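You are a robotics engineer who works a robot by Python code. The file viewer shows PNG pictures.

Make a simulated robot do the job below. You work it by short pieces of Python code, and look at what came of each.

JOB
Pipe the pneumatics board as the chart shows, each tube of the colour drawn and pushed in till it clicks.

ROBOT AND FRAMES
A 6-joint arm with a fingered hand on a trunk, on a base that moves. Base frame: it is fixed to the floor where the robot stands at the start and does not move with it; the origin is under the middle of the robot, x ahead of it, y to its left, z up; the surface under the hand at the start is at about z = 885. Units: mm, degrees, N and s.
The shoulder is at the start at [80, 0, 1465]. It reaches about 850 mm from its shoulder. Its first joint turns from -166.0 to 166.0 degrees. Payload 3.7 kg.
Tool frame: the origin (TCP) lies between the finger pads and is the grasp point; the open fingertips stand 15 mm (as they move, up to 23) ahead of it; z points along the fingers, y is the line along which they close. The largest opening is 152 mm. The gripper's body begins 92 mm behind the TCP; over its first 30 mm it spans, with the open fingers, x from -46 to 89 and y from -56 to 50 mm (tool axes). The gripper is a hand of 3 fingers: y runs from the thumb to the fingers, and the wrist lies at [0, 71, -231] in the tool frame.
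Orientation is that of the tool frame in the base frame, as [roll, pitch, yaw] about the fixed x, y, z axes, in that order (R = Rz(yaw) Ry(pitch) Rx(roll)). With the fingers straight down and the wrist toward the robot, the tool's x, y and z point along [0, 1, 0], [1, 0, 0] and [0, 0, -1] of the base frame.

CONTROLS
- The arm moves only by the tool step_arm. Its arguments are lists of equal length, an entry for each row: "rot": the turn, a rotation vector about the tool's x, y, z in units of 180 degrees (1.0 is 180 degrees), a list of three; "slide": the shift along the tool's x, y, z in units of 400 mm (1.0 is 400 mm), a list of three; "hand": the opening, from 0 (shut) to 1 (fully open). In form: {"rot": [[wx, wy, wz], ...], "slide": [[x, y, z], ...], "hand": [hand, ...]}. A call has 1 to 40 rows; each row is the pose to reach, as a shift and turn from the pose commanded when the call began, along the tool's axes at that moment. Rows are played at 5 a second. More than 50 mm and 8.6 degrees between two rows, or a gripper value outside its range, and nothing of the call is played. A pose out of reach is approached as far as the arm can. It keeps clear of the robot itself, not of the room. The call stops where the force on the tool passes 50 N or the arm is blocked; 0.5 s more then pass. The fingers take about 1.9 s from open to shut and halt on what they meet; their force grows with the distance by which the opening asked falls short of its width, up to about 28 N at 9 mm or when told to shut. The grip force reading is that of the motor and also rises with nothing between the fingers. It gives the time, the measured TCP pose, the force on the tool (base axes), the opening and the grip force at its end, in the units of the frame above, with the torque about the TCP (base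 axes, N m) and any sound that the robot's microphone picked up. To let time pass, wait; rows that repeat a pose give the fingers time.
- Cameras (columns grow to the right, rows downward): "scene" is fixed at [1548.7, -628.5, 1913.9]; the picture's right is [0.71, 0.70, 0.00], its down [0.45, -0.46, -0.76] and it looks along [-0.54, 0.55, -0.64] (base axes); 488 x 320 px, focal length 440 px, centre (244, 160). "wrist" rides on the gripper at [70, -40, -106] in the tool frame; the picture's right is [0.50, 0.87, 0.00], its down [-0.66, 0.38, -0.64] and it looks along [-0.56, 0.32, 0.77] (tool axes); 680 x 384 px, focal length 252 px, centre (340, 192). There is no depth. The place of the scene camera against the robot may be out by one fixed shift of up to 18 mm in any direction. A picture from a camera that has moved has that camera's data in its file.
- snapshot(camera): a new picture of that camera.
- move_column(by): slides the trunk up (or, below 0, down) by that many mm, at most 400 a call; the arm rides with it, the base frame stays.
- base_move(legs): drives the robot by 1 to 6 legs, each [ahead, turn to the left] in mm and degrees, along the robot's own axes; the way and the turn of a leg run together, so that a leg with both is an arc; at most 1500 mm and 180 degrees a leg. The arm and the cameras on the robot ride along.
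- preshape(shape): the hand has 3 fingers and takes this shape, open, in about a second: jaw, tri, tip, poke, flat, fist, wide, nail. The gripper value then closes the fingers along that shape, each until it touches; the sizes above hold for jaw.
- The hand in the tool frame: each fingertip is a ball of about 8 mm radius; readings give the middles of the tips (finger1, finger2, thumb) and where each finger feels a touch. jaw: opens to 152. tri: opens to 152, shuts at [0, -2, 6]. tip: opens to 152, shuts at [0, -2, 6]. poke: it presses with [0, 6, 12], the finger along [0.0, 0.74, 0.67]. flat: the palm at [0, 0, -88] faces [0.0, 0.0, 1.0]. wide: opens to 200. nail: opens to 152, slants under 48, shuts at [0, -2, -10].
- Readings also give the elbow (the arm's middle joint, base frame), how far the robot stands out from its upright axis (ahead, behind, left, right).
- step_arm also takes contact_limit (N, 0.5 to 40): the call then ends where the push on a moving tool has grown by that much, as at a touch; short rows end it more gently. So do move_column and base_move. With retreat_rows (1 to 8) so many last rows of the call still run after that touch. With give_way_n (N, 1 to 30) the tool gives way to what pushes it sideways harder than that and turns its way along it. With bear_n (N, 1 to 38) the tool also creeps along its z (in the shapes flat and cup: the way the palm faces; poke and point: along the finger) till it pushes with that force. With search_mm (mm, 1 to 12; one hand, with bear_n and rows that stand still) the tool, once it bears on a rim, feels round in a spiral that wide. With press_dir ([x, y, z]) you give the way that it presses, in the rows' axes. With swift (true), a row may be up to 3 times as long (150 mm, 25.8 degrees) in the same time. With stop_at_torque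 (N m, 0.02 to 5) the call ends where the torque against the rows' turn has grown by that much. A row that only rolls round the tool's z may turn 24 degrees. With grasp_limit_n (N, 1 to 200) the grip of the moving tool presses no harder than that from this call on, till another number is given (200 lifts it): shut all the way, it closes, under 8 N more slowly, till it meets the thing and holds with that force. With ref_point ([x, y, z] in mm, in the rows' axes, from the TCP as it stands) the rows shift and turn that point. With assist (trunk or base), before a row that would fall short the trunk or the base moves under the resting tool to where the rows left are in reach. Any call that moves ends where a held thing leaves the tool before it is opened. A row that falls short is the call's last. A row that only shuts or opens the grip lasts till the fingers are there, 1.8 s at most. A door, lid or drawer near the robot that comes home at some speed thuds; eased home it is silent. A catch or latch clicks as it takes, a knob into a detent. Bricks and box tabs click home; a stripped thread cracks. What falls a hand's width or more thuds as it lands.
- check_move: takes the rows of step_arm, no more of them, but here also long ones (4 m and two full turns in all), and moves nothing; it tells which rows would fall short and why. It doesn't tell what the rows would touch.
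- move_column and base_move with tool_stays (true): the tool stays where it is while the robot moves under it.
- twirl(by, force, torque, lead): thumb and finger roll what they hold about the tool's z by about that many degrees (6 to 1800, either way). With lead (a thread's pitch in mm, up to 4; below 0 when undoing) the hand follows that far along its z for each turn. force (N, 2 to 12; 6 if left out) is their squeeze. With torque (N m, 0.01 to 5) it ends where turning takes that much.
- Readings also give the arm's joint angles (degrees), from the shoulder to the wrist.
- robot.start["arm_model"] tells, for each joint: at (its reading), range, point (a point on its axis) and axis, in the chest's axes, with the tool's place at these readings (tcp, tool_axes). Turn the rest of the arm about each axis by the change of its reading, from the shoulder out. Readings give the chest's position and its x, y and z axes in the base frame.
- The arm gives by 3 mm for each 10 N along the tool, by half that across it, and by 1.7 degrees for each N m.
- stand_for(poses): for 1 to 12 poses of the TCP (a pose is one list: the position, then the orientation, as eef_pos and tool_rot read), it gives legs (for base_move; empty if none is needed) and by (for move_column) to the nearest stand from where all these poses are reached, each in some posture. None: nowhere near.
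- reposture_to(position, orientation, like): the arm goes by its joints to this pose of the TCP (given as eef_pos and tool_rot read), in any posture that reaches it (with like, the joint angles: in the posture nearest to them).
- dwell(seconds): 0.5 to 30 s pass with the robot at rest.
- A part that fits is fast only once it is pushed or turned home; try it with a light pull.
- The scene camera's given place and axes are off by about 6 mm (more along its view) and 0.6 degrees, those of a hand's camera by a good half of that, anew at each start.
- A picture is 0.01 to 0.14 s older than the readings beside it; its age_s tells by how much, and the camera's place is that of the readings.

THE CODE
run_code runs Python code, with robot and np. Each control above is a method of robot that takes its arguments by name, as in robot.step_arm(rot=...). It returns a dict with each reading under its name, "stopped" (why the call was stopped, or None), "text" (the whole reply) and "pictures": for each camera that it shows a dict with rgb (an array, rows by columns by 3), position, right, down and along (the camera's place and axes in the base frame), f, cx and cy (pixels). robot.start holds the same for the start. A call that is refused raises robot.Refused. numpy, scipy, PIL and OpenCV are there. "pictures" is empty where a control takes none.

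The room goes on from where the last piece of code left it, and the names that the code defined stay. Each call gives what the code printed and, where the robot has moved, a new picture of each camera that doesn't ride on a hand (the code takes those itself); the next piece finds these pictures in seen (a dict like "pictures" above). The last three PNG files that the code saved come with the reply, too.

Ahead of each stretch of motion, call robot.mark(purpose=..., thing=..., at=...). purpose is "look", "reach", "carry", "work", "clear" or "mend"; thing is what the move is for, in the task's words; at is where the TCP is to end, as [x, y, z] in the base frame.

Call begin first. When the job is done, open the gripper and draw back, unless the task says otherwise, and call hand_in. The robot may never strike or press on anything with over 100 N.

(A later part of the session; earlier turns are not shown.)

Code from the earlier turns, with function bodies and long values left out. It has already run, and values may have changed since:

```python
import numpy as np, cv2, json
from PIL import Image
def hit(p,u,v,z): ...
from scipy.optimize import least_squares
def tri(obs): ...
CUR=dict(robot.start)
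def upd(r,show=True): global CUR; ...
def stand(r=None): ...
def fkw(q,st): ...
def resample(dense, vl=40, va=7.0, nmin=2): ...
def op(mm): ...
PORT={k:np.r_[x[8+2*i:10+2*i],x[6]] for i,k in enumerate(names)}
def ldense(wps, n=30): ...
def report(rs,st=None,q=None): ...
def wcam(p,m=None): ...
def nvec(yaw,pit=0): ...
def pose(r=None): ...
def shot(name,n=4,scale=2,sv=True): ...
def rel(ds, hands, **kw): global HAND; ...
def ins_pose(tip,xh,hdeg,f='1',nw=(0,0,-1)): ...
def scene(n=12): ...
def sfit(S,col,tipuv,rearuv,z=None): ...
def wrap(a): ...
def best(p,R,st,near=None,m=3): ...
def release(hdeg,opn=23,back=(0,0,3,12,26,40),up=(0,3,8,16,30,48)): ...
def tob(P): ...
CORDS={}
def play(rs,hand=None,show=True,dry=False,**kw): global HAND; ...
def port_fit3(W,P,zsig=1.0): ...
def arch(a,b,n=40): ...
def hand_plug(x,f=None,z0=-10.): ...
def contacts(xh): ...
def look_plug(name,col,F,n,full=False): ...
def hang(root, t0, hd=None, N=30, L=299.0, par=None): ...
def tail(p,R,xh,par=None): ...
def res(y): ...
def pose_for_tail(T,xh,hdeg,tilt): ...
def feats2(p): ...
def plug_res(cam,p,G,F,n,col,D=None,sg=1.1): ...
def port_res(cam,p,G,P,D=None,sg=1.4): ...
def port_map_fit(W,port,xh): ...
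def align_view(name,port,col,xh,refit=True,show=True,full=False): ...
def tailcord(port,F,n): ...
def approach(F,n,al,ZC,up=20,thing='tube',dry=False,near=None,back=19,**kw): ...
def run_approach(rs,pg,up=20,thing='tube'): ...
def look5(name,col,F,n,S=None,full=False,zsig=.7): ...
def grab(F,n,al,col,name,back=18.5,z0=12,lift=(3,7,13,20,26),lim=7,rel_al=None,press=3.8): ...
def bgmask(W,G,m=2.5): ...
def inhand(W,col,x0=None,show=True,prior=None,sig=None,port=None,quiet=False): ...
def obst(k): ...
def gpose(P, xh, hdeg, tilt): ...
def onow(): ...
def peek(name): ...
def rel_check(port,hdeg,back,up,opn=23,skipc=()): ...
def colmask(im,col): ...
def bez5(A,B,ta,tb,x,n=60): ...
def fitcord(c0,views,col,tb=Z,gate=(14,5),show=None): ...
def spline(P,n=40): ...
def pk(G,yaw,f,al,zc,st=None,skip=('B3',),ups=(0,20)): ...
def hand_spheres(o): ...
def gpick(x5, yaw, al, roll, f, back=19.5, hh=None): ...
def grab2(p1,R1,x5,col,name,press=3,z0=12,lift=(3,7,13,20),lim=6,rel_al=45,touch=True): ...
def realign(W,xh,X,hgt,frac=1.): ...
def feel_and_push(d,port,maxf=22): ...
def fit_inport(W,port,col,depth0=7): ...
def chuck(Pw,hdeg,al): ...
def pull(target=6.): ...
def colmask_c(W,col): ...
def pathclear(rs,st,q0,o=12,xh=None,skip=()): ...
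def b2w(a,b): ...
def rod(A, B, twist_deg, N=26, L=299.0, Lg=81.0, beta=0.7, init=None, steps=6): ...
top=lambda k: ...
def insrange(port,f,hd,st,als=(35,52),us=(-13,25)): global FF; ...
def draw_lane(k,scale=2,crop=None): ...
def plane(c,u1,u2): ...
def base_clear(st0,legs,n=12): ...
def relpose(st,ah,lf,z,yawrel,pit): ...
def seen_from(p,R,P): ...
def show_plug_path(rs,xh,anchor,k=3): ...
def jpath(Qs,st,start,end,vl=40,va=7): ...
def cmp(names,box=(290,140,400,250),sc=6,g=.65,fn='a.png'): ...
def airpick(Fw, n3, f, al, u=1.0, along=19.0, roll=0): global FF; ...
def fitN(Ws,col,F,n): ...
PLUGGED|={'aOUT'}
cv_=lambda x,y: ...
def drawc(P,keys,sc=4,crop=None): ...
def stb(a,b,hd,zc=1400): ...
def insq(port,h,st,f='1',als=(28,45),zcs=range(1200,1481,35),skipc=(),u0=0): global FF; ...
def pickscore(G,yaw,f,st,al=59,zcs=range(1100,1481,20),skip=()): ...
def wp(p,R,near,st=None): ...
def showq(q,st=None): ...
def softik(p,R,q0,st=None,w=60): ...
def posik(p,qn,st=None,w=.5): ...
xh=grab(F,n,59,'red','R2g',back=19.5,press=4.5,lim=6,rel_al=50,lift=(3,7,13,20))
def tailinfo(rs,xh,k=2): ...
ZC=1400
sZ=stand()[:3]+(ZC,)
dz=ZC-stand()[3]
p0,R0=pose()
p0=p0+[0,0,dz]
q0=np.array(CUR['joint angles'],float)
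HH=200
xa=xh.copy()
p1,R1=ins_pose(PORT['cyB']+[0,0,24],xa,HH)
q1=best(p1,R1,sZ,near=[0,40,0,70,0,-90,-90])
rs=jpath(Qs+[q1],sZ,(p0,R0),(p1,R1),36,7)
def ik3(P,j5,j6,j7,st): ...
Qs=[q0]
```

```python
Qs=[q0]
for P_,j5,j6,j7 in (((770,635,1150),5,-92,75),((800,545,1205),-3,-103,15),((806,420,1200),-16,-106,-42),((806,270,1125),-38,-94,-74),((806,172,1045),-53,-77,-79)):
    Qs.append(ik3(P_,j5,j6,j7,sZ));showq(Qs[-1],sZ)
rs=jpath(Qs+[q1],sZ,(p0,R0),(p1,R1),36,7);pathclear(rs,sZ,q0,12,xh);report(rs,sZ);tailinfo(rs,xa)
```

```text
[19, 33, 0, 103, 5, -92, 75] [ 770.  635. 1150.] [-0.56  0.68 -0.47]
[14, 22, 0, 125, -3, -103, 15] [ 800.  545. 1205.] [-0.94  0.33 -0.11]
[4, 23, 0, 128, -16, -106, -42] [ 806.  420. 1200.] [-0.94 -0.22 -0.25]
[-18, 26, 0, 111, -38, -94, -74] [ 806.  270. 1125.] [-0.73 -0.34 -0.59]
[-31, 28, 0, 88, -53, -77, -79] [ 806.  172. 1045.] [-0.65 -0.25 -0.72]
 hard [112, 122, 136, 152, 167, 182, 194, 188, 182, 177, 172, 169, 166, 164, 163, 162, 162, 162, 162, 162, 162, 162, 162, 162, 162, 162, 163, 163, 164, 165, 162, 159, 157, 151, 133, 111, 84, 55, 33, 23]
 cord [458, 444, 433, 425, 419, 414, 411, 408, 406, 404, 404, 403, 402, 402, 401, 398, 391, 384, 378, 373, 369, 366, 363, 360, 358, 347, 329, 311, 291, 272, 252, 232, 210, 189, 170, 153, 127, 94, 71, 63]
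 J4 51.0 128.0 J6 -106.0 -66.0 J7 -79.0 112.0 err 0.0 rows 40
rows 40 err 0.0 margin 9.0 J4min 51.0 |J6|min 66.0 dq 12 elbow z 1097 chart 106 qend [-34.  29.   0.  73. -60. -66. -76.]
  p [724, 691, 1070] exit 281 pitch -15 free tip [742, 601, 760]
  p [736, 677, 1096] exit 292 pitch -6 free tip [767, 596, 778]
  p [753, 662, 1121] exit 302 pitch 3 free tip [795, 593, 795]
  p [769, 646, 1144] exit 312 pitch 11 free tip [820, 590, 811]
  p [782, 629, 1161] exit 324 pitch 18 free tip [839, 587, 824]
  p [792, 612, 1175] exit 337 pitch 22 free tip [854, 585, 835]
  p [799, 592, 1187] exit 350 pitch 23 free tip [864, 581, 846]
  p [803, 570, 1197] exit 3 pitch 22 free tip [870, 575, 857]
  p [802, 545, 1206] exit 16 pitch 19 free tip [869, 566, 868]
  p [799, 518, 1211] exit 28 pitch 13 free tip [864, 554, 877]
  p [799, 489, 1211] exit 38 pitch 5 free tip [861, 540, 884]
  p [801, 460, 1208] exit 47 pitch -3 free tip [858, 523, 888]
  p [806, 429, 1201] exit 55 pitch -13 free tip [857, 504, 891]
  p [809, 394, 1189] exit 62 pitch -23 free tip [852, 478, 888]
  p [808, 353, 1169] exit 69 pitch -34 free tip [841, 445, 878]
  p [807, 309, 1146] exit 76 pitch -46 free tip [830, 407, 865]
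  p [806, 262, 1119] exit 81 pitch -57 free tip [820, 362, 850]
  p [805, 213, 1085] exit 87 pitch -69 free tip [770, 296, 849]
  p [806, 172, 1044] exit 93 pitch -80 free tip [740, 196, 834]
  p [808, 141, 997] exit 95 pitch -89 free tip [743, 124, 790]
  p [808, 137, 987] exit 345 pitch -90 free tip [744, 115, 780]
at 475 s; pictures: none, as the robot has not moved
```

```python
ZC=1420;sZ=stand()[:3]+(ZC,);dz=ZC-stand()[3];p0,R0=pose();p0=p0+[0,0,dz]
q1=best(p1,R1,sZ,near=[0,40,0,70,0,-90,-90]);showq(q1,sZ)
Qs=[q0]
for P_,j5,j6,j7 in (((755,630,1175),5,-94,72),((772,540,1232),-3,-105,12),((780,425,1218),-17,-107,-44),((790,275,1130),-38,-93,-73),((803,172,1045),-52,-76,-77)):
    Qs.append(ik3(P_,j5,j6,j7,sZ));showq(Qs[-1],sZ)
rs=jpath(Qs+[q1],sZ,(p0,R0),(p1,R1),36,7);pathclear(rs,sZ,q0,12,xh);report(rs,sZ);tailinfo(rs,xa,3)
```

```text
[-35, 28, 0, 69, -62, -64, -71] [808. 136. 987.] [-0.63 -0.23 -0.74]
[18, 37, 0, 99, 5, -94, 72] [ 755.  630. 1175.] [-0.57  0.67 -0.48]
[13, 28, 0, 119, -3, -105, 12] [ 772.  540. 1232.] [-0.95  0.29 -0.15]
[4, 28, 0, 121, -17, -107, -44] [ 780.  425. 1218.] [-0.93 -0.21 -0.31]
[-17, 28, 0, 106, -38, -93, -73] [ 790.  275. 1130.] [-0.72 -0.32 -0.62]
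[-30, 28, 0, 84, -52, -76, -77] [ 803.  172. 1045.] [-0.63 -0.26 -0.74]
 hard [121, 129, 141, 155, 169, 181, 191, 201, 209, 212, 207, 203, 200, 197, 195, 194, 194, 194, 194, 194, 194, 194, 194, 194, 194, 194, 194, 193, 188, 184, 181, 178, 175, 158, 137, 109, 83, 55, 33, 23]
 cord [466, 452, 441, 432, 425, 419, 415, 411, 408, 406, 404, 402, 401, 399, 398, 396, 394, 392, 389, 387, 384, 381, 378, 374, 369, 363, 351, 331, 309, 288, 266, 244, 220, 196, 173, 154, 129, 96, 72, 63]
 J4 50.0 121.0 J6 -107.0 -64.0 J7 -77.0 112.0 err 0.0 rows 40
rows 40 err 0.0 margin 8.0 J4min 50.0 |J6|min 64.0 dq 10 elbow z 1133 chart 114 qend [-34.  28.   0.  69. -62. -64. -71.]
  p [724, 691, 1090] exit 282 pitch -15 free tip [742, 601, 780]
  p [737, 668, 1129] exit 298 pitch -3 free tip [776, 592, 808]
  p [754, 644, 1164] exit 313 pitch 9 free tip [807, 588, 833]
  p [765, 619, 1192] exit 331 pitch 17 free tip [827, 585, 855]
  p [773, 591, 1213] exit 351 pitch 21 free tip [840, 581, 874]
  p [776, 558, 1228] exit 10 pitch 18 free tip [845, 571, 890]
  p [771, 519, 1235] exit 28 pitch 11 free tip [838, 556, 903]
  p [772, 479, 1233] exit 42 pitch -1 free tip [833, 537, 911]
  p [779, 437, 1221] exit 54 pitch -15 free tip [831, 513, 912]
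  p [785, 382, 1195] exit 66 pitch -31 free tip [823, 471, 901]
  p [788, 315, 1154] exit 77 pitch -47 free tip [809, 414, 875]
  p [793, 239, 1105] exit 87 pitch -64 free tip [780, 337, 851]
  p [803, 171, 1043] exit 104 pitch -80 free tip [733, 195, 829]
  p [808, 137, 987] exit 354 pitch -90 free tip [744, 115, 780]
  p [808, 137, 987] exit 354 pitch -90 free tip [744, 115, 780]
at 475 s; pictures: none, as the robot has not moved
```

```python
robot.mark(purpose='carry',thing='red tube end to cylinder port B',at=p1.tolist())
r=rel([[0,0,6]],[0],grasp_limit_n=13) if False else None
r=upd(robot.step_arm(rot=[[0,0,0]],slide=[(pose()[1].T@np.array([0,0,8.])/400).tolist()],hand=[0],grasp_limit_n=13))
r=upd(robot.move_column(by=float(dz-8)))
print(pose()[0],p0)
r=play(rs[:37],0)
W=shot('cyB0',6,sv=False);xh2=inhand(W,'red',xa,show=False);contacts(xh2)
S=scene(8);Image.fromarray(cv2.resize(S['rgb'][60:260,160:440],None,fx=4,fy=4,interpolation=cv2.INTER_CUBIC)).save('b.png')
Image.fromarray(cv2.resize(W['rgb'],None,fx=2,fy=2,interpolation=cv2.INTER_CUBIC)).save('a.png')
```

```text
t 475.8 p [725.3, 694.8, 913.8] rot [163.3, -26.4, 132.1] F [-0.4, -0.6, 0.1] op 12.7 gf 9.3 stop None
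   q [23.7, 59.5, 0.0, 45.0, 8.3, -70.7, 114.5] base [1422.7, 450.0, -173.4] zc 1241.8 tips [[8.5, 4.3, -12.2], [-12.3, 7.4, -11.0], [0.0, -14.5, -9.9]] {'touch': [[3.9, 1.6, -5.3], [-10.4, -0.5, -3.9], [-5.2, -8.8, -5.4]], "joints allow a turn about the tool's z of": [50.0, -20.0], 'stops so far': 1}
t 478.7 p [724.6, 695.7, 1082.9] rot [163.4, -26.4, 132.0] F [0.0, 0.0, 0.7] op 12.3 gf 9.4 stop None
   q [23.7, 59.6, 0.0, 44.9, 8.3, -70.8, 114.6] base [1422.7, 450.0, -173.4] zc 1409.1 tips [[9.9, 6.4, -11.2], [-12.3, 7.4, -11.0], [0.0, -14.5, -9.9]] {'touch': [[5.9, 2.0, -3.9], [-9.0, 0.8, -5.8], [-4.1, -8.7, -7.1]], 'stops so far': 1}
[ 726.02598393  694.55596705 1082.77272105] [ 723.98382557  695.37799387 1083.7323178 ]
rows 37 err 0.0 margin 6.0 J4min 51.0 |J6|min 74.0 dq 10 elbow z 1126 chart 114 qend [-30.  29.   0.  85. -52. -77. -79.]
t 486.7 p [800.2, 171.8, 1041.8] rot [-166.8, 40.8, 41.5] F [-0.2, -0.5, -0.6] op 12.9 gf 8.9 stop None
   q [-30.9, 29.5, 0.0, 83.3, -52.3, -76.0, -77.9] base [1422.7, 450.0, -173.4] zc 1409.1 tips [[9.9, 6.4, -11.2], [-12.3, 7.4, -11.0], [0.0, -14.5, -9.9]] {'touch': [[5.7, 1.9, -3.8], [-8.6, 0.0, -6.5], [-4.6, -8.9, -8.9]], "joints allow a turn about the tool's z of": [270.0, -70.0], 'stops so far': 1}
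in hand [-0.3 -1.6 20.9 46.2  0. ] tip [13.7  7.6 13.9]
 tips(along,lat,up) [[-8.2, 0.9, 15.4], [-21.6, 12.8, 2.3], [-21.1, -12.3, 1.3]] touch [[-7.3, -0.9, 6.0], [-18.8, 4.6, -1.3], [-21.2, -5.1, -0.2]]
at 487 s; pictures: scene, b.png, a.png
```

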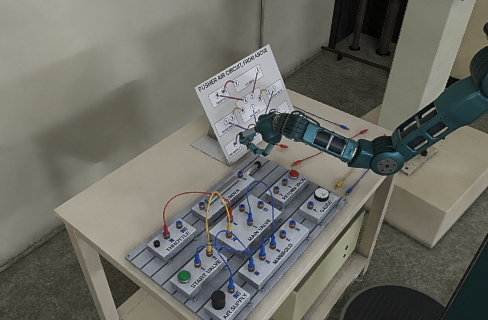

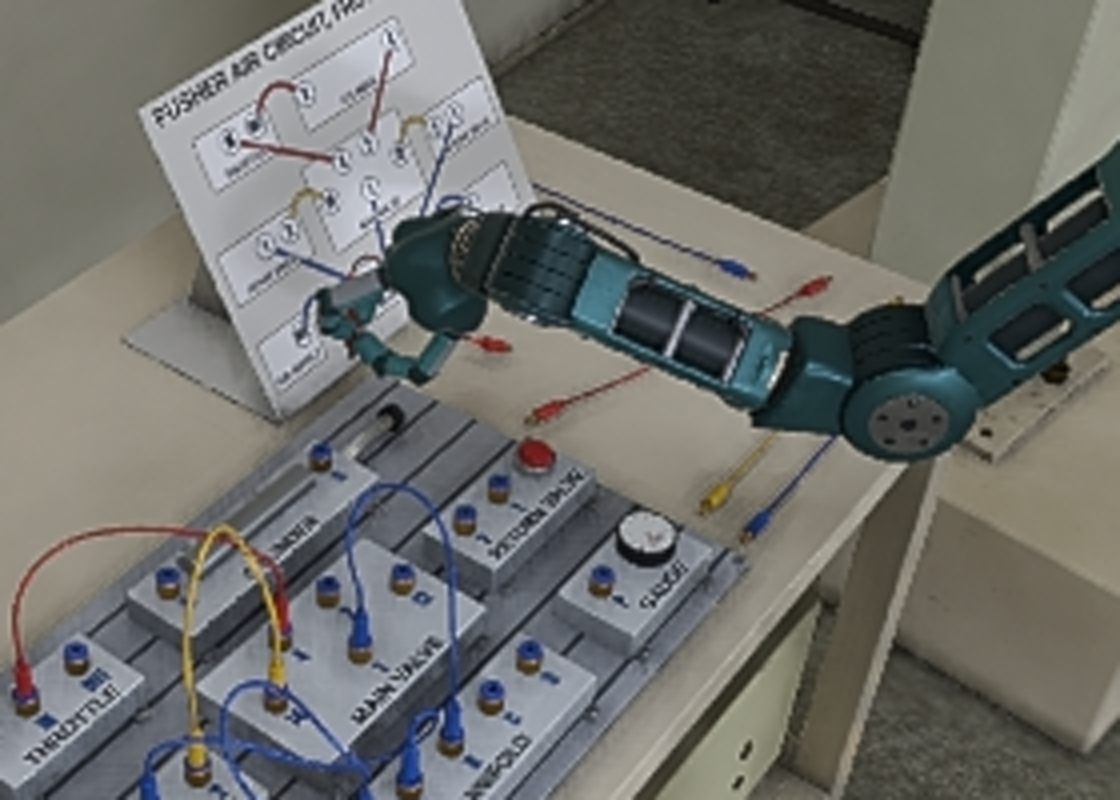

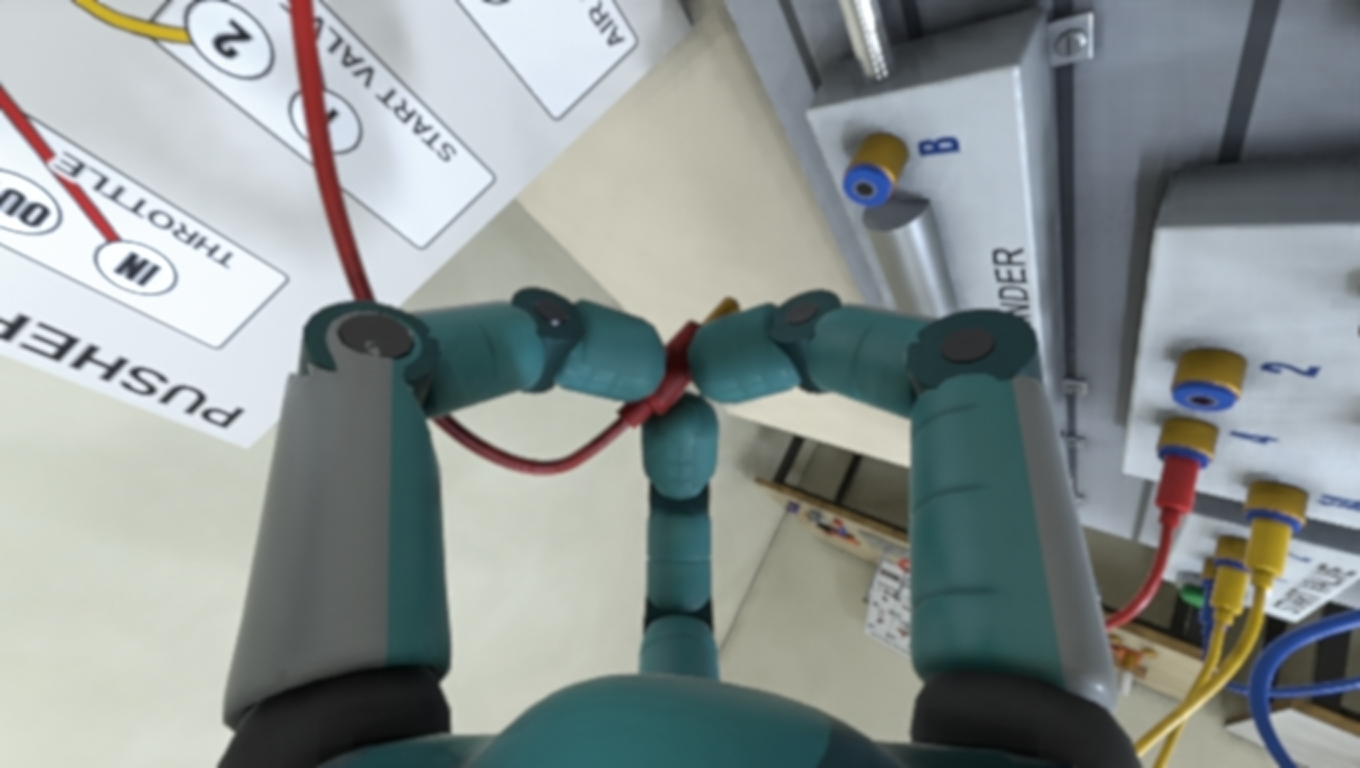

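```python
cv2_=lambda x,y:(160+(x+.5)/4-.5,60+(y+.5)/4-.5)
x=sfit(S,'red',cv2_(511,349),cv2_(478,341));print(x,tob(np.r_[x[:2],0]))
st=stand()
for yw in range(0,111,10):
    G=np.array([770,375,889.3]);print(yw,[(f,pickscore(G,yw,f,st)) for f in '1t2'])
```

```text
[783.15831302 401.95925061  27.56352637] [-150.16913407  408.79413742]
0 [('1', None), ('t', None), ('2', None)]
10 [('1', None), ('t', None), ('2', None)]
20 [('1', None), ('t', None), ('2', None)]
30 [('1', None), ('t', None), ('2', None)]
40 [('1', None), ('t', None), ('2', None)]
50 [('1', (7, 1160, [-9, 29, -87, -166], [0, 44, 106, 225])), ('t', None), ('2', None)]
60 [('1', None), ('t', None), ('2', None)]
70 [('1', (6, 1100, [-10, 57, -97, 168], [0, 49, 30, 219])), ('t', None), ('2', None)]
80 [('1', (22, 1140, [-10, 64, -94, 160], [0, 47, 33, 221])), ('t', None), ('2', None)]
90 [('1', (37, 1200, [-9, 68, -87, 152], [0, 46, 52, 226])), ('t', None), ('2', None)]
100 [('1', (49, 1240, [-8, 71, -82, 144], [0, 48, 69, 234])), ('t', (13, 1120, [-16, 36, -107, -99], [0, 52, 28, 160])), ('2', None)]
110 [('1', (54, 1240, [-7, 76, -84, 133], [0, 51, 66, 244])), ('t', (25, 1200, [-17, 47, -97, -100], [0, 53, 42, 155])), ('2', None)]
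at 487 s; pictures: none, as the robot has not moved
```

```python
xh=xh2;p0,R0=pose()
pA,RA=ins_pose(PORT['cyB']+[10,-48,62],xh,203);print(pA)
rs=resample(ldense([(p0,R0),(pA,RA)]),16,5);pathclear(rs,stand(),CUR['joint angles'],12,xh);report(rs);show_plug_path(rs,xh,'cyB',2)
Fh,nh=hand_plug(xh);tr=np.r_[x[:2],889.3]-nvec(x[2])*31
print([round(np.linalg.norm(p+R@(Fh-31*nh)-tr)) for p,R in [pose()]+rs])
```

```text
[ 815.50978217   87.86505059 1025.55663105]
 hard [79, 75, 72, 69, 67, 64, 62, 62]
 cord [123, 111, 100, 90, 79, 67, 59, 56]
 J4 72.0 84.0 J6 -75.0 -65.0 J7 -78.0 -73.0 err 0.0 rows 8
rows 8 err 0.0 margin 40.0 J4min 72.0 |J6|min 65.0 dq 2 elbow z 1127 chart 143 qend [-39.  31.   0.  72. -64. -65. -73.]
  rear [801, 169, 1063] nose yaw 305 pitch -80 dist 95
  rear [806, 142, 1058] nose yaw 307 pitch -83 dist 84
  rear [811, 115, 1053] nose yaw 309 pitch -86 dist 82
  rear [815, 92, 1048] nose yaw 310 pitch -89 dist 87
  rear [816, 88, 1048] nose yaw 221 pitch -90 dist 89
[278, 283, 292, 302, 312, 322, 333, 341, 344]
at 487 s; pictures: none, as the robot has not moved
```

```python
r=play(rs[:5],0)
S=scene(8);Image.fromarray(cv2.resize(S['rgb'][60:260,160:440],None,fx=4,fy=4,interpolation=cv2.INTER_CUBIC)).save('b.png')
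```

```text
rows 5 err 0.0 margin 40.0 J4min 77.0 |J6|min 68.0 dq 2 elbow z 1127 chart 143 qend [-37.  30.   0.  77. -60. -68. -75.]
t 488.6 p [810.6, 113.2, 1031.3] rot [-156.5, 39.7, 56.7] F [0.3, -0.5, -1.1] op 12.8 gf 9.3 stop None
   q [-36.9, 30.7, 0.0, 75.1, -60.0, -67.9, -74.5] base [1422.7, 450.0, -173.4] zc 1409.1 tips [[9.9, 6.4, -11.2], [-12.3, 7.4, -11.0], [0.0, -14.5, -9.9]] {'touch': [[6.2, 2.1, -3.9], [-8.8, 0.0, -6.0], [-3.5, -9.6, -7.8]], "joints allow a turn about the tool's z of": [270.0, -60.0], 'stops so far': 1}
at 489 s; pictures: scene, b.png
```

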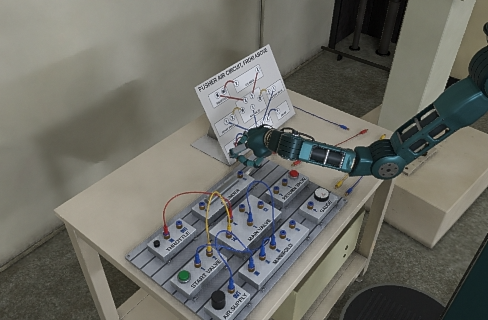

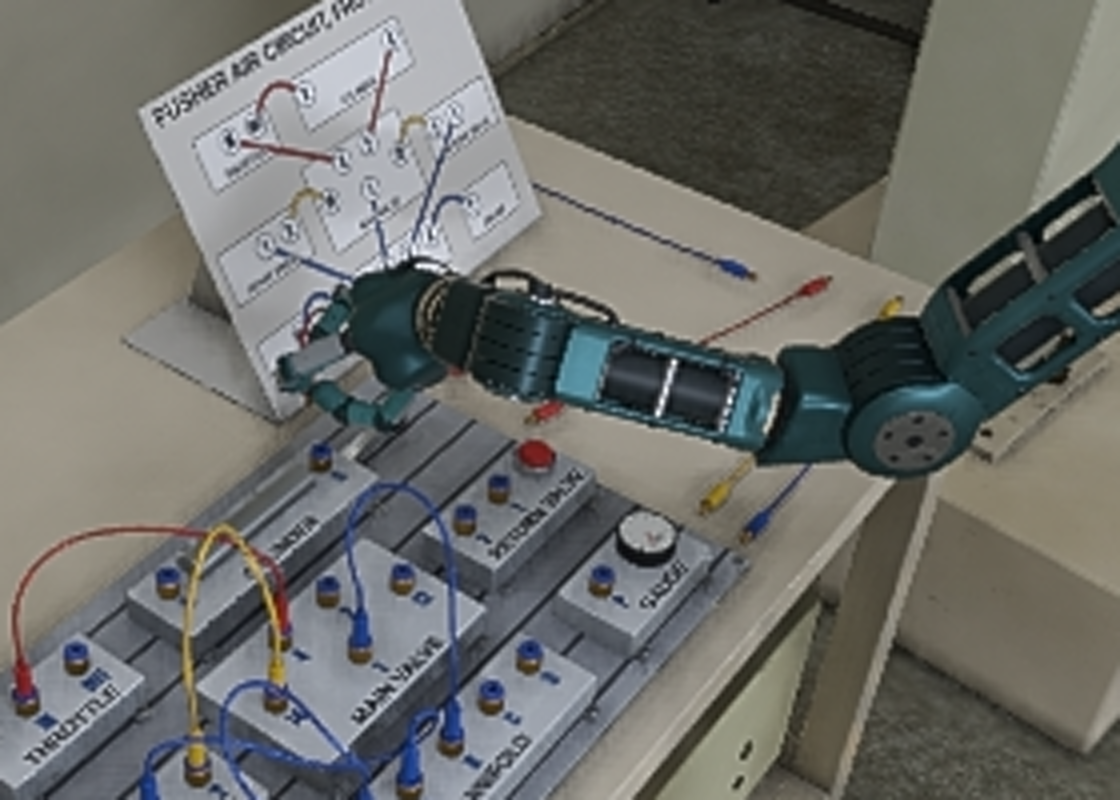

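```python
print(hit(S,*cv2_(456,372),891),tob(hit(S,*cv2_(456,372),891)))
p1,R1=ins_pose(PORT['cyB']+[0,0,22],xh,203)
rs=resample(ldense([pose(),(p1,R1)]),16,5)
r=play(rs,0,grasp_limit_n=20)
W,xh,X,d=align_view('cyB_a','cyB','red',xh,full=True)
```

```text
[774.55790819 341.3696653  891.        ] [-164.75617365  349.36112398]
rows 5 err 0.0 margin 48.0 J4min 73.0 |J6|min 58.0 dq 3 elbow z 1117 chart 122 qend [-34.  26.   0.  73. -64. -58. -71.]
t 490.3 p [806.3, 135.2, 987.4] rot [-152.4, 38.9, 62.5] F [-0.8, -0.6, -0.3] op 11.2 gf 14.1 stop None
   q [-34.4, 26.5, 0.0, 71.4, -64.2, -58.7, -70.0] base [1422.7, 450.0, -173.4] zc 1409.1 tips [[7.9, 4.6, -11.8], [-12.3, 7.4, -11.0], [0.0, -14.5, -9.9]] {'touch': [[4.3, 0.1, -5.5], [-8.9, 0.3, -4.5], [-3.3, -8.9, -6.7]], "joints allow a turn about the tool's z of": [270.0, -60.0], 'stops so far': 1}
in hand [-0.4 -1.5 21.4 42.7 -1.2] tip [13.1  6.3 15.6]
 tips(along,lat,up) [[-11.8, 0.6, 14.6], [-22.4, 12.9, 2.3], [-21.2, -12.2, 1.3]] touch [[-10.8, -1.5, 6.4], [-17.9, 5.2, -2.6], [-19.1, -5.6, -0.9]]
 port [806.5 136.7 942.1] 0.11 map [806.1 136.4 942.6] tip-port [-0.7  0.3 22.7] n [-0.066 -0.006 -0.998] eef-cam [-1.1 -1.3  1.4]
at 490 s; pictures: scene, a.png
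```

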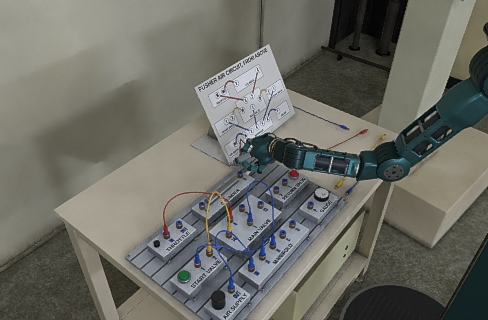

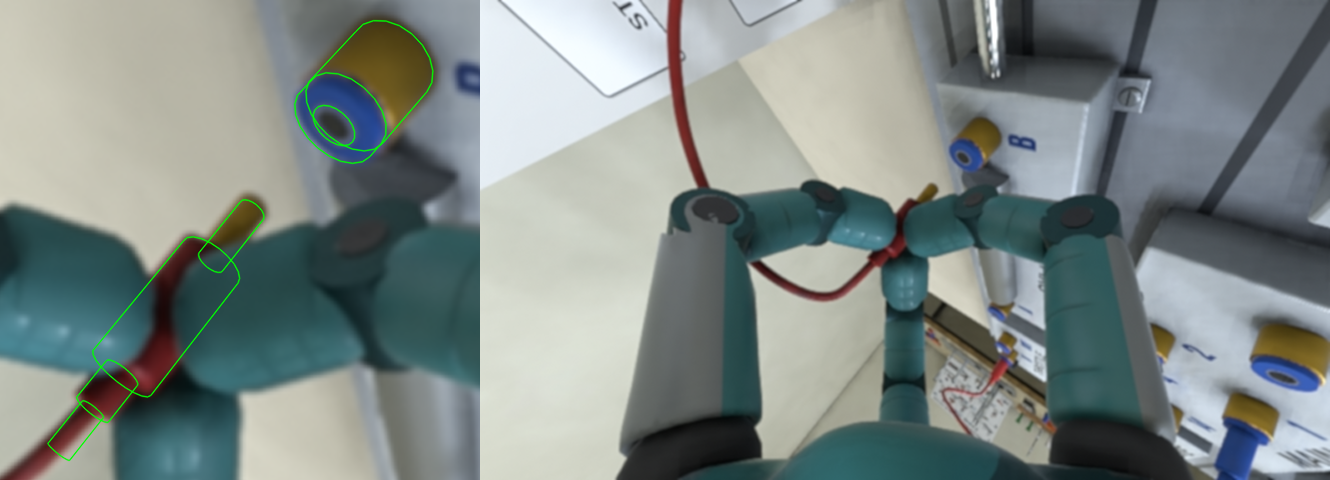

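```python
realign(W,xh,X,6,.8)
W,xh,X2,d=align_view('cyB_b','cyB','red',xh)
print(X,X2)
```

```text
rows 4 err 0.0 margin 56.0 J4min 69.0 |J6|min 59.0 dq 1 elbow z 1117 chart 115 qend [-33.  27.   0.  69. -62. -59. -71.]
t 491.6 p [806.0, 135.2, 971.7] rot [-155.2, 37.0, 60.8] F [0.4, 0.1, 0.0] op 11.1 gf 14.3 stop None
   q [-34.0, 27.8, 0.0, 67.8, -62.5, -58.6, -70.3] base [1422.7, 450.0, -173.4] zc 1409.1 tips [[9.3, 5.7, -11.3], [-12.3, 7.4, -11.0], [0.0, -14.5, -9.9]] {'touch': [[4.9, 1.4, -4.0], [-8.8, -0.5, -5.5], [-3.9, -9.8, -7.4]], "joints allow a turn about the tool's z of": [270.0, -60.0], 'stops so far': 1}
in hand [-0.4 -1.1 21.5 40.8 -0.4] tip [12.4  6.5 16.1]
 tips(along,lat,up) [[-10.8, 0.7, 15.6], [-22.3, 12.9, 1.8], [-21.5, -12.2, 0.9]] touch [[-9.1, -0.8, 6.3], [-18.7, 4.3, -2.5], [-20.3, -6.2, -1.5]]
 port [804.3 136.6 942.4] 0.19 map [806.1 136.4 942.6] tip-port [-0.4 -0.4  6.7] n [-0.042 -0.024 -0.999] eef-cam [ 1.1 -1.1  1.3]
[806.54107275 136.68103873 942.08032859] [804.28606535 136.59140589 942.38818597]
at 492 s; pictures: scene, a.png
```

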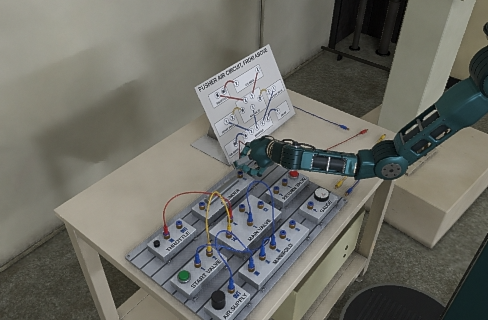

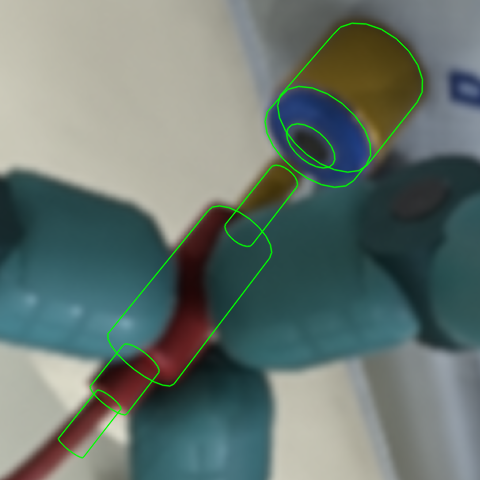

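```python
ok=feel_and_push(d,'cyB')
if ok: print(pull())
```

```text
t 494.1 p [807.1, 135.4, 957.6] rot [-155.1, 37.2, 60.9] F [-0.6, 0.1, 0.5] op 11.3 gf 20.1 stop stopped in row 8: the force on the tool changed by as much as was asked; the commanded pose now lies on the row's line, as far along as the tool got
   q [-34.0, 27.8, 0.0, 64.8, -64.4, -57.1, -66.9] base [1422.7, 450.0, -173.4] zc 1409.1 tips [[8.3, 5.6, -11.6], [-12.3, 7.4, -11.0], [-0.5, -13.0, -10.9]] {'touch': [[3.8, 1.2, -5.2], [-9.0, 0.4, -4.8], [-3.1, -7.3, -7.4]], "joints allow a turn about the tool's z of": [270.0, -60.0], 'stops so far': 1, 'stopped in row 8': "the force on the tool changed by as much as was asked; the commanded pose now lies on the row's line, as far along as the tool got"}
  depth 6.9
t 496.4 p [806.4, 136.7, 950.8] rot [-155.6, 37.3, 60.6] F [-0.7, -0.6, 10.1] op 12.3 gf 20.3 stop None
   q [-33.8, 28.2, 0.0, 62.5, -65.0, -56.2, -65.1] base [1422.7, 450.0, -173.4] zc 1411.4 tips [[8.6, 4.8, -12.1], [-12.4, 6.7, -12.3], [-0.4, -14.1, -12.3]] {'touch': [[3.5, 0.6, -5.1], [-9.9, 0.8, -5.9], [-3.1, -9.2, -7.3]], "joints allow a turn about the tool's z of": [270.0, -60.0], 'heard': 'snap', 'stops so far': 1}
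  depth 14.0 heard snap [0.02, -0.03, 0.02]
t 497.6 p [806.5, 136.7, 951.1] rot [-155.9, 36.8, 60.3] F [0.6, 0.8, 0.5] op 11.9 gf 13.9 stop None
   q [-33.8, 28.1, 0.0, 63.3, -64.1, -56.7, -66.4] base [1422.7, 450.0, -173.4] zc 1410.6 tips [[9.1, 4.9, -11.1], [-11.4, 6.1, -10.9], [-1.1, -14.2, -11.1]] {'touch': [[5.2, 0.9, -3.7], [-8.3, -0.4, -6.6], [-3.8, -9.2, -9.1]], "joints allow a turn about the tool's z of": [270.0, -60.0], 'stops so far': 1}
t 498.9 p [806.0, 135.1, 953.9] rot [-156.1, 36.6, 60.2] F [1.6, -0.4, -8.7] op 10.9 gf 19.9 stop None
   q [-33.8, 27.9, 0.0, 64.5, -63.5, -57.1, -67.6] base [1422.7, 450.0, -173.4] zc 1410.0 tips [[9.1, 4.9, -11.1], [-10.6, 7.6, -11.3], [-0.1, -13.1, -11.2]] {'mean force': [0.14, -0.03, -8.64], 'touch': [[4.2, 2.4, -4.2], [-8.6, 0.7, -5.9], [-4.6, -9.2, -8.2]], "joints allow a turn about the tool's z of": [270.0, -60.0], 'stops so far': 1}
  pull holds 8.64 N
True
at 499 s; pictures: scene
```

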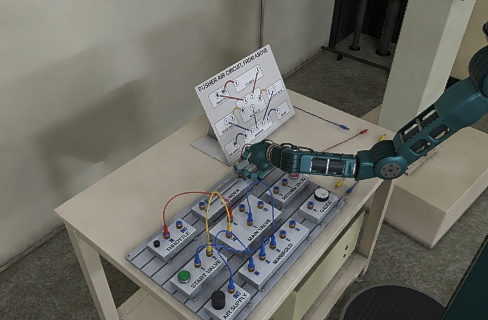

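```python
bk,up=(0,0,4,15,32,54,78),(0,3,7,13,23,38,58)
if rel_check('cyB',200,bk,up,opn=22)>1:
    r=release(200,22,bk,up);PLUGGED|={'cyB'}
    W=shot('cyB_c',8,sv=False);Image.fromarray(cv2.resize(W['rgb'],None,fx=2,fy=2,interpolation=cv2.INTER_CUBIC)).save('a.png')
    S=scene(8);Image.fromarray(cv2.resize(S['rgb'][60:260,160:440],None,fx=4,fy=4,interpolation=cv2.INTER_CUBIC)).save('b.png')
```

```text
[(0, 0, 4, 11, 58, 30), (0, 3, 5, 11, 59, 30), (4, 7, 9, 11, 62, 30), (15, 13, 16, 11, 69, 30), (32, 23, 25, 14, 82, 30), (54, 38, 30, 13, 76, 23), (78, 58, 44, 11, 70, 23)]
rows 7 err 0.0 margin 45.0 J4min 65.0 |J6|min 57.0 dq 9 elbow z 1090 chart 105 qend [-37.  15.   0.  97. -57. -70. -84.]
t 501.1 p [880.9, 162.9, 1012.9] rot [-155.9, 36.7, 60.4] F [0.7, 0.4, -0.8] op 21.4 gf 0.1 stop None
   q [-37.9, 15.5, 0.0, 97.0, -56.8, -70.6, -84.6] base [1422.7, 450.0, -173.4] zc 1409.7 tips [[15.1, 8.4, -9.2], [-17.5, 10.7, -10.0], [-0.2, -19.0, -10.7]] {"joints allow a turn about the tool's z of": [90.0, -60.0], 'stops so far': 1}
at 501 s; pictures: scene, a.png, b.png
```

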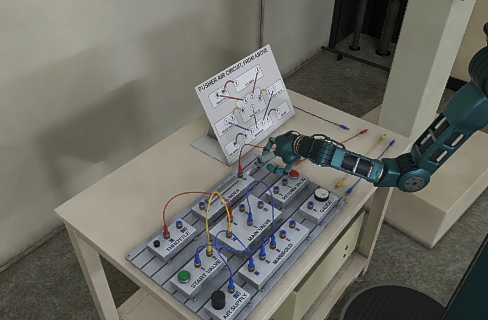

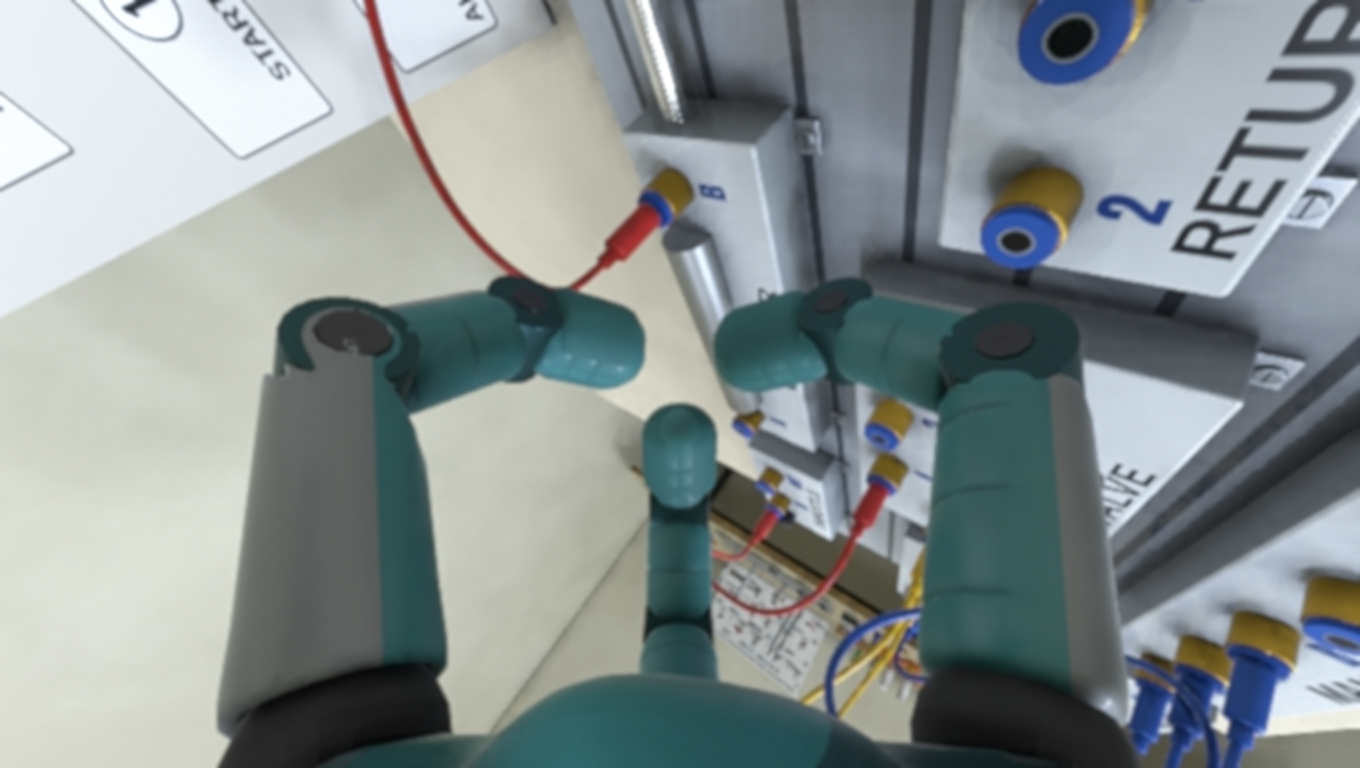

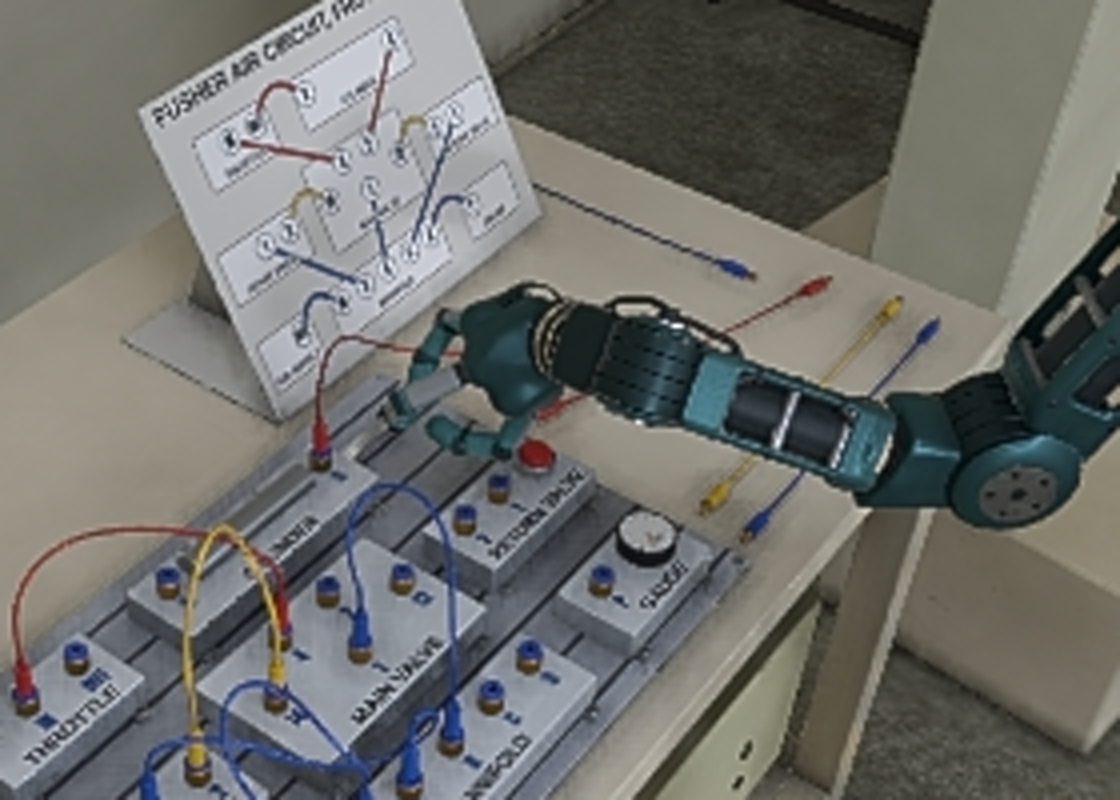

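```python
CORDS['R2']=spline(np.array([PORT['cyB']+[0,0,31],[803,143,1000],[795,180,1010],[783,250,960],[772,330,897]]))
F=np.array([778,378,889.3]);n=nvec(88)
print(pickscore(F-n*19.5,88,'1',stand(),skip=('R2',)))
rs,pg=approach(F,n,59,1240,up=20,dry=True,back=19.5,near=[-9,40,0,68,0,-87,152]);pathclear(rs,stand(),CUR['joint angles'],22)
```

```text
(30, 1200, [-11, 68, -88, 156], [0, 45, 45, 209])
cost 4.1 q1 [-11.  49.   0.  66. -18. -85. 157.] rows 41
 p [[881, 157, 1013], [848, 165, 1014], [813, 184, 1032], [783, 215, 1052], [765, 256, 1067], [762, 298, 1073], [770, 331, 1071], [780, 353, 1069], [778, 370, 1079]]
 hard [46, 44, 41, 30, 38, 67, 62, 84, 101, 120, 127, 121] cord [64, 50, 35, 26, 30, 38, 38, 40, 49, 70, 104, 142] tether 0
rows 41 err 0.0 margin 15.0 J4min 66.0 |J6|min 71.0 dq 6 elbow z 1089 chart 118 qend [-11.  49.   0.  66. -18. -85. 157.]
 hard [46, 45, 44, 44, 45, 48, 44, 39, 37, 33, 30, 30, 32, 35, 41, 50, 59, 68, 67, 64, 63, 65, 69, 76, 85, 92, 96, 99, 104, 108, 113, 119, 126, 131, 129, 128, 126, 124, 123, 122, 121]
 cord [64, 60, 56, 52, 48, 44, 39, 35, 31, 29, 27, 26, 27, 29, 33, 36, 38, 41, 42, 43, 40, 36, 36, 39, 42, 43, 46, 49, 53, 57, 63, 69, 77, 85, 94, 104, 115, 126, 138, 142, 142]
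 J4 66.0 97.0 J6 -85.0 -71.0 J7 -82.0 157.0 err 0.0 rows 41
at 501 s; pictures: none, as the robot has not moved
```

```python
Image.fromarray(np.vstack([cv2.resize(drawc(S,['R2'],6,(215,125,300,185)),(680,480)),drawc(W,['R2'],1)])).save('a.png')
rs,pg=approach(F,n,59,1240,up=20,dry=True,back=19.5,near=[-9,40,0,68,0,-87,152],mc=50,mh=40,vl=45,va=8);pathclear(rs,stand(),CUR['joint angles'],22)
```

```text
cost 4.3 q1 [-11.  49.   0.  66. -18. -85. 157.] rows 36
 p [[881, 157, 1013], [858, 172, 1024], [830, 192, 1046], [804, 222, 1068], [787, 259, 1080], [780, 297, 1081], [781, 329, 1075], [785, 351, 1070], [778, 370, 1079]]
 hard [46, 49, 51, 40, 44, 65, 77, 88, 103, 120, 130, 121] cord [64, 61, 53, 50, 51, 57, 57, 50, 52, 68, 101, 142] tether 0
rows 36 err 0.0 margin 15.0 J4min 66.0 |J6|min 71.0 dq 7 elbow z 1088 chart 118 qend [-11.  49.   0.  66. -18. -85. 157.]
 hard [47, 47, 49, 51, 54, 55, 50, 47, 45, 41, 40, 42, 45, 51, 60, 69, 80, 79, 77, 79, 84, 91, 98, 101, 105, 109, 114, 120, 126, 134, 132, 129, 126, 124, 122, 121]
 cord [66, 65, 64, 62, 60, 57, 55, 53, 52, 51, 51, 51, 53, 57, 58, 59, 60, 60, 55, 51, 50, 52, 51, 52, 53, 57, 62, 68, 76, 86, 96, 109, 122, 136, 142, 142]
 J4 66.0 98.0 J6 -86.0 -71.0 J7 -81.0 157.0 err 0.0 rows 36
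at 501 s; pictures: a.png
```

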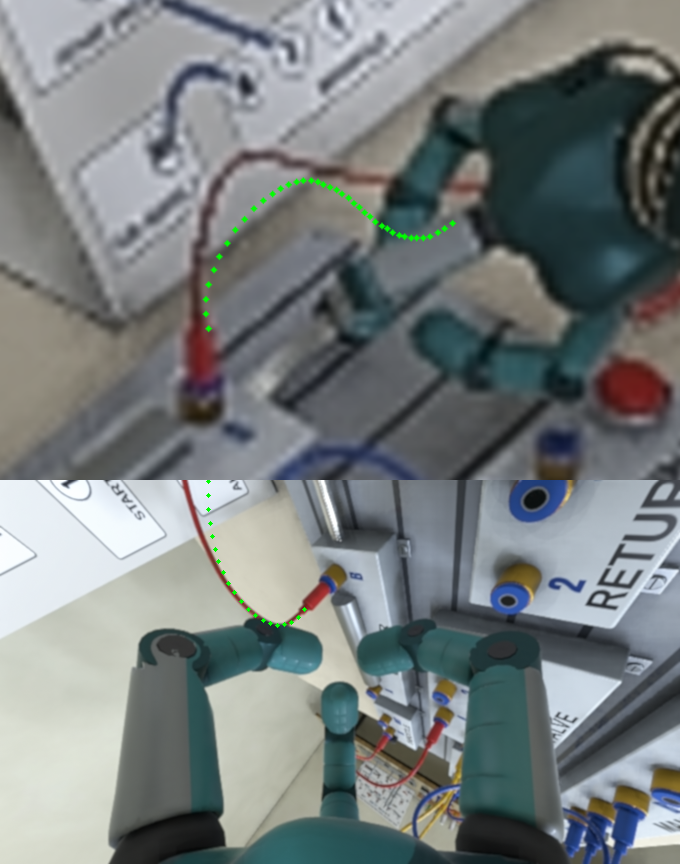

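```python
robot.mark(purpose='reach',thing='free end of the red tube',at=pg.tolist())
r=play(rs,op(22))
W=shot('R2t0',8,sv=False);Image.fromarray(cv2.resize(W['rgb'],None,fx=2,fy=2,interpolation=cv2.INTER_CUBIC)).save('a.png')
S=scene(16);Image.fromarray(cv2.resize(S['rgb'][60:260,160:440],None,fx=4,fy=4,interpolation=cv2.INTER_CUBIC)).save('b.png')
```

```text
rows 36 err 0.0 margin 15.0 J4min 66.0 |J6|min 71.0 dq 7 elbow z 1088 chart 118 qend [-11.  49.   0.  66. -18. -85. 157.]
t 508.8 p [778.0, 369.7, 1079.6] rot [163.1, -26.5, 121.9] F [-0.4, -0.5, 0.7] op 21.4 gf 0.1 stop None
   q [-11.7, 50.2, 0.0, 64.5, -17.7, -84.7, 157.4] base [1422.7, 450.0, -173.4] zc 1409.7 tips [[15.1, 8.4, -9.2], [-17.5, 10.7, -10.0], [-0.2, -19.0, -10.7]] {"joints allow a turn about the tool's z of": [10.0, -70.0], 'stops so far': 1}
at 509 s; pictures: scene, a.png, b.png
```

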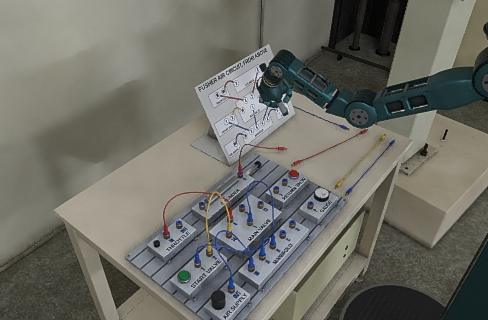

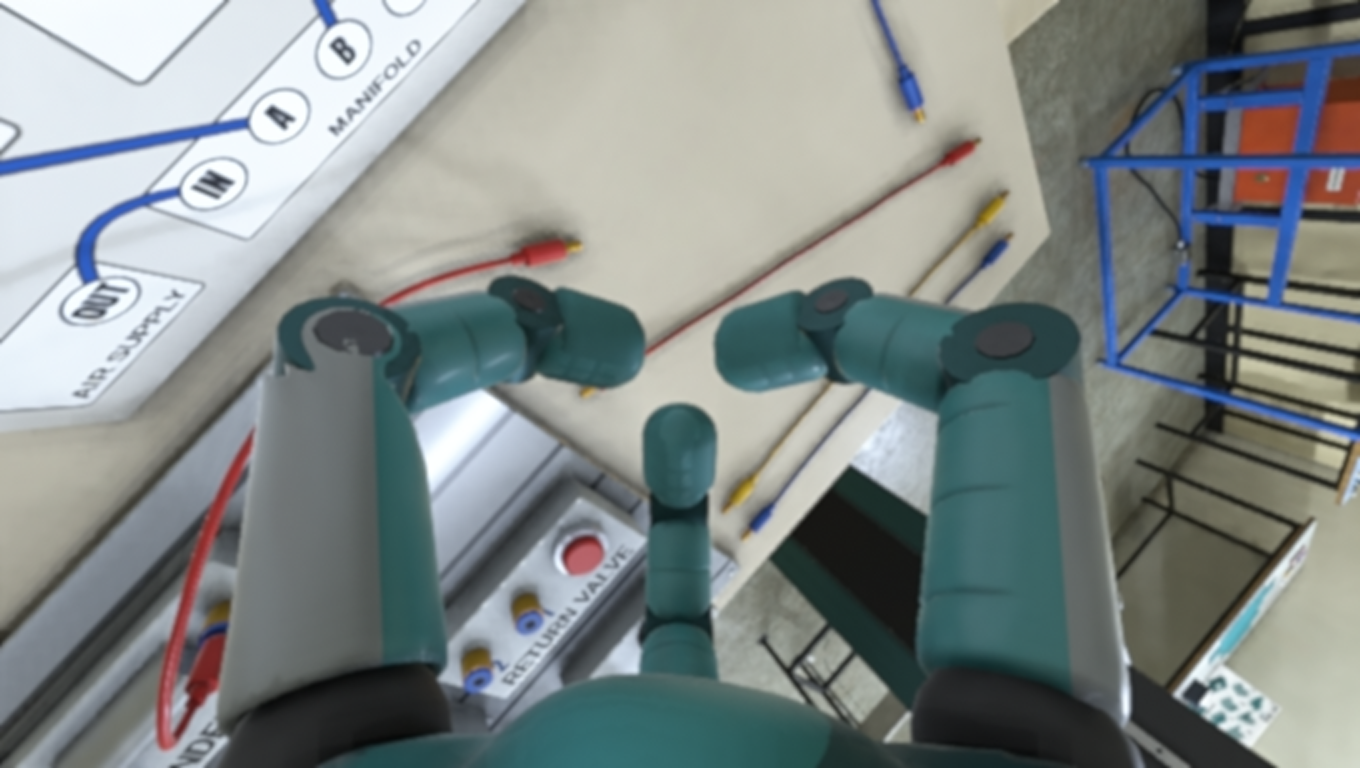

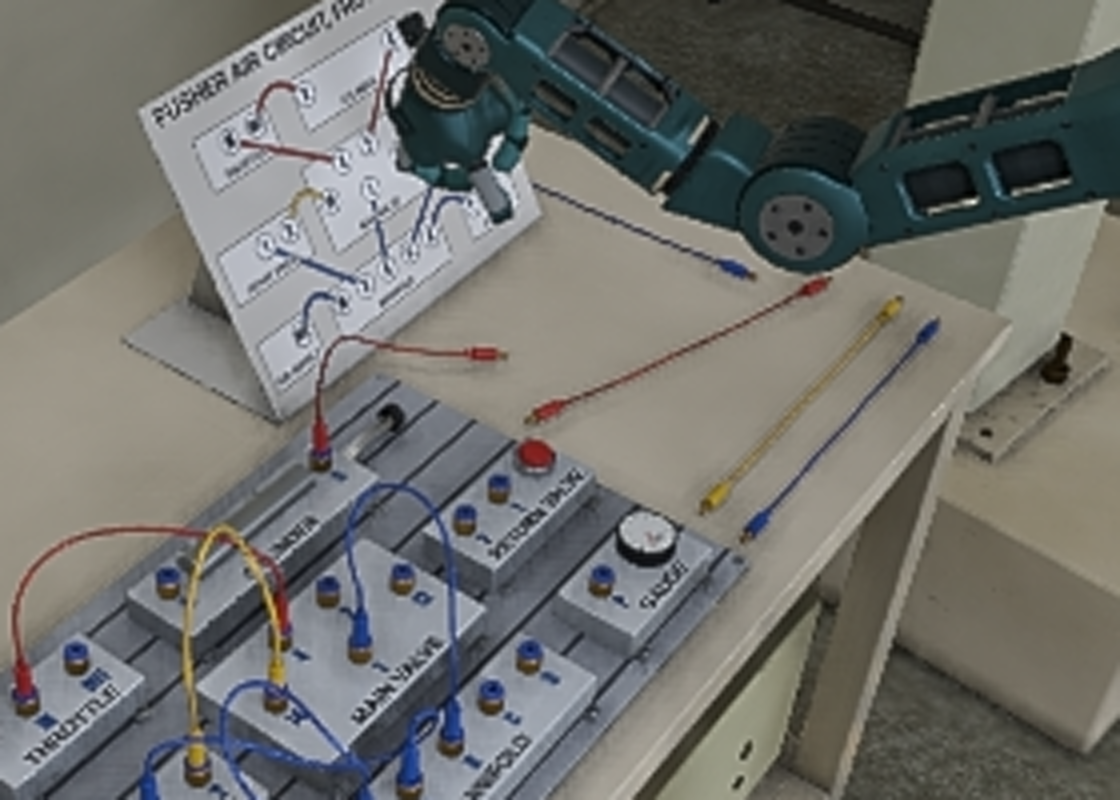

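```python
x=sfit(S,'red',cv2_(508,356),cv2_(470,354));print(x)
cam=wcam(W)
A=tri([(cam,(582/2-.25,246/2-.25)),(S,cv2_(508,356))]) if False else None
```

```text
[784.28707489 387.07588801  42.06193188]
at 509 s; pictures: none, as the robot has not moved
```

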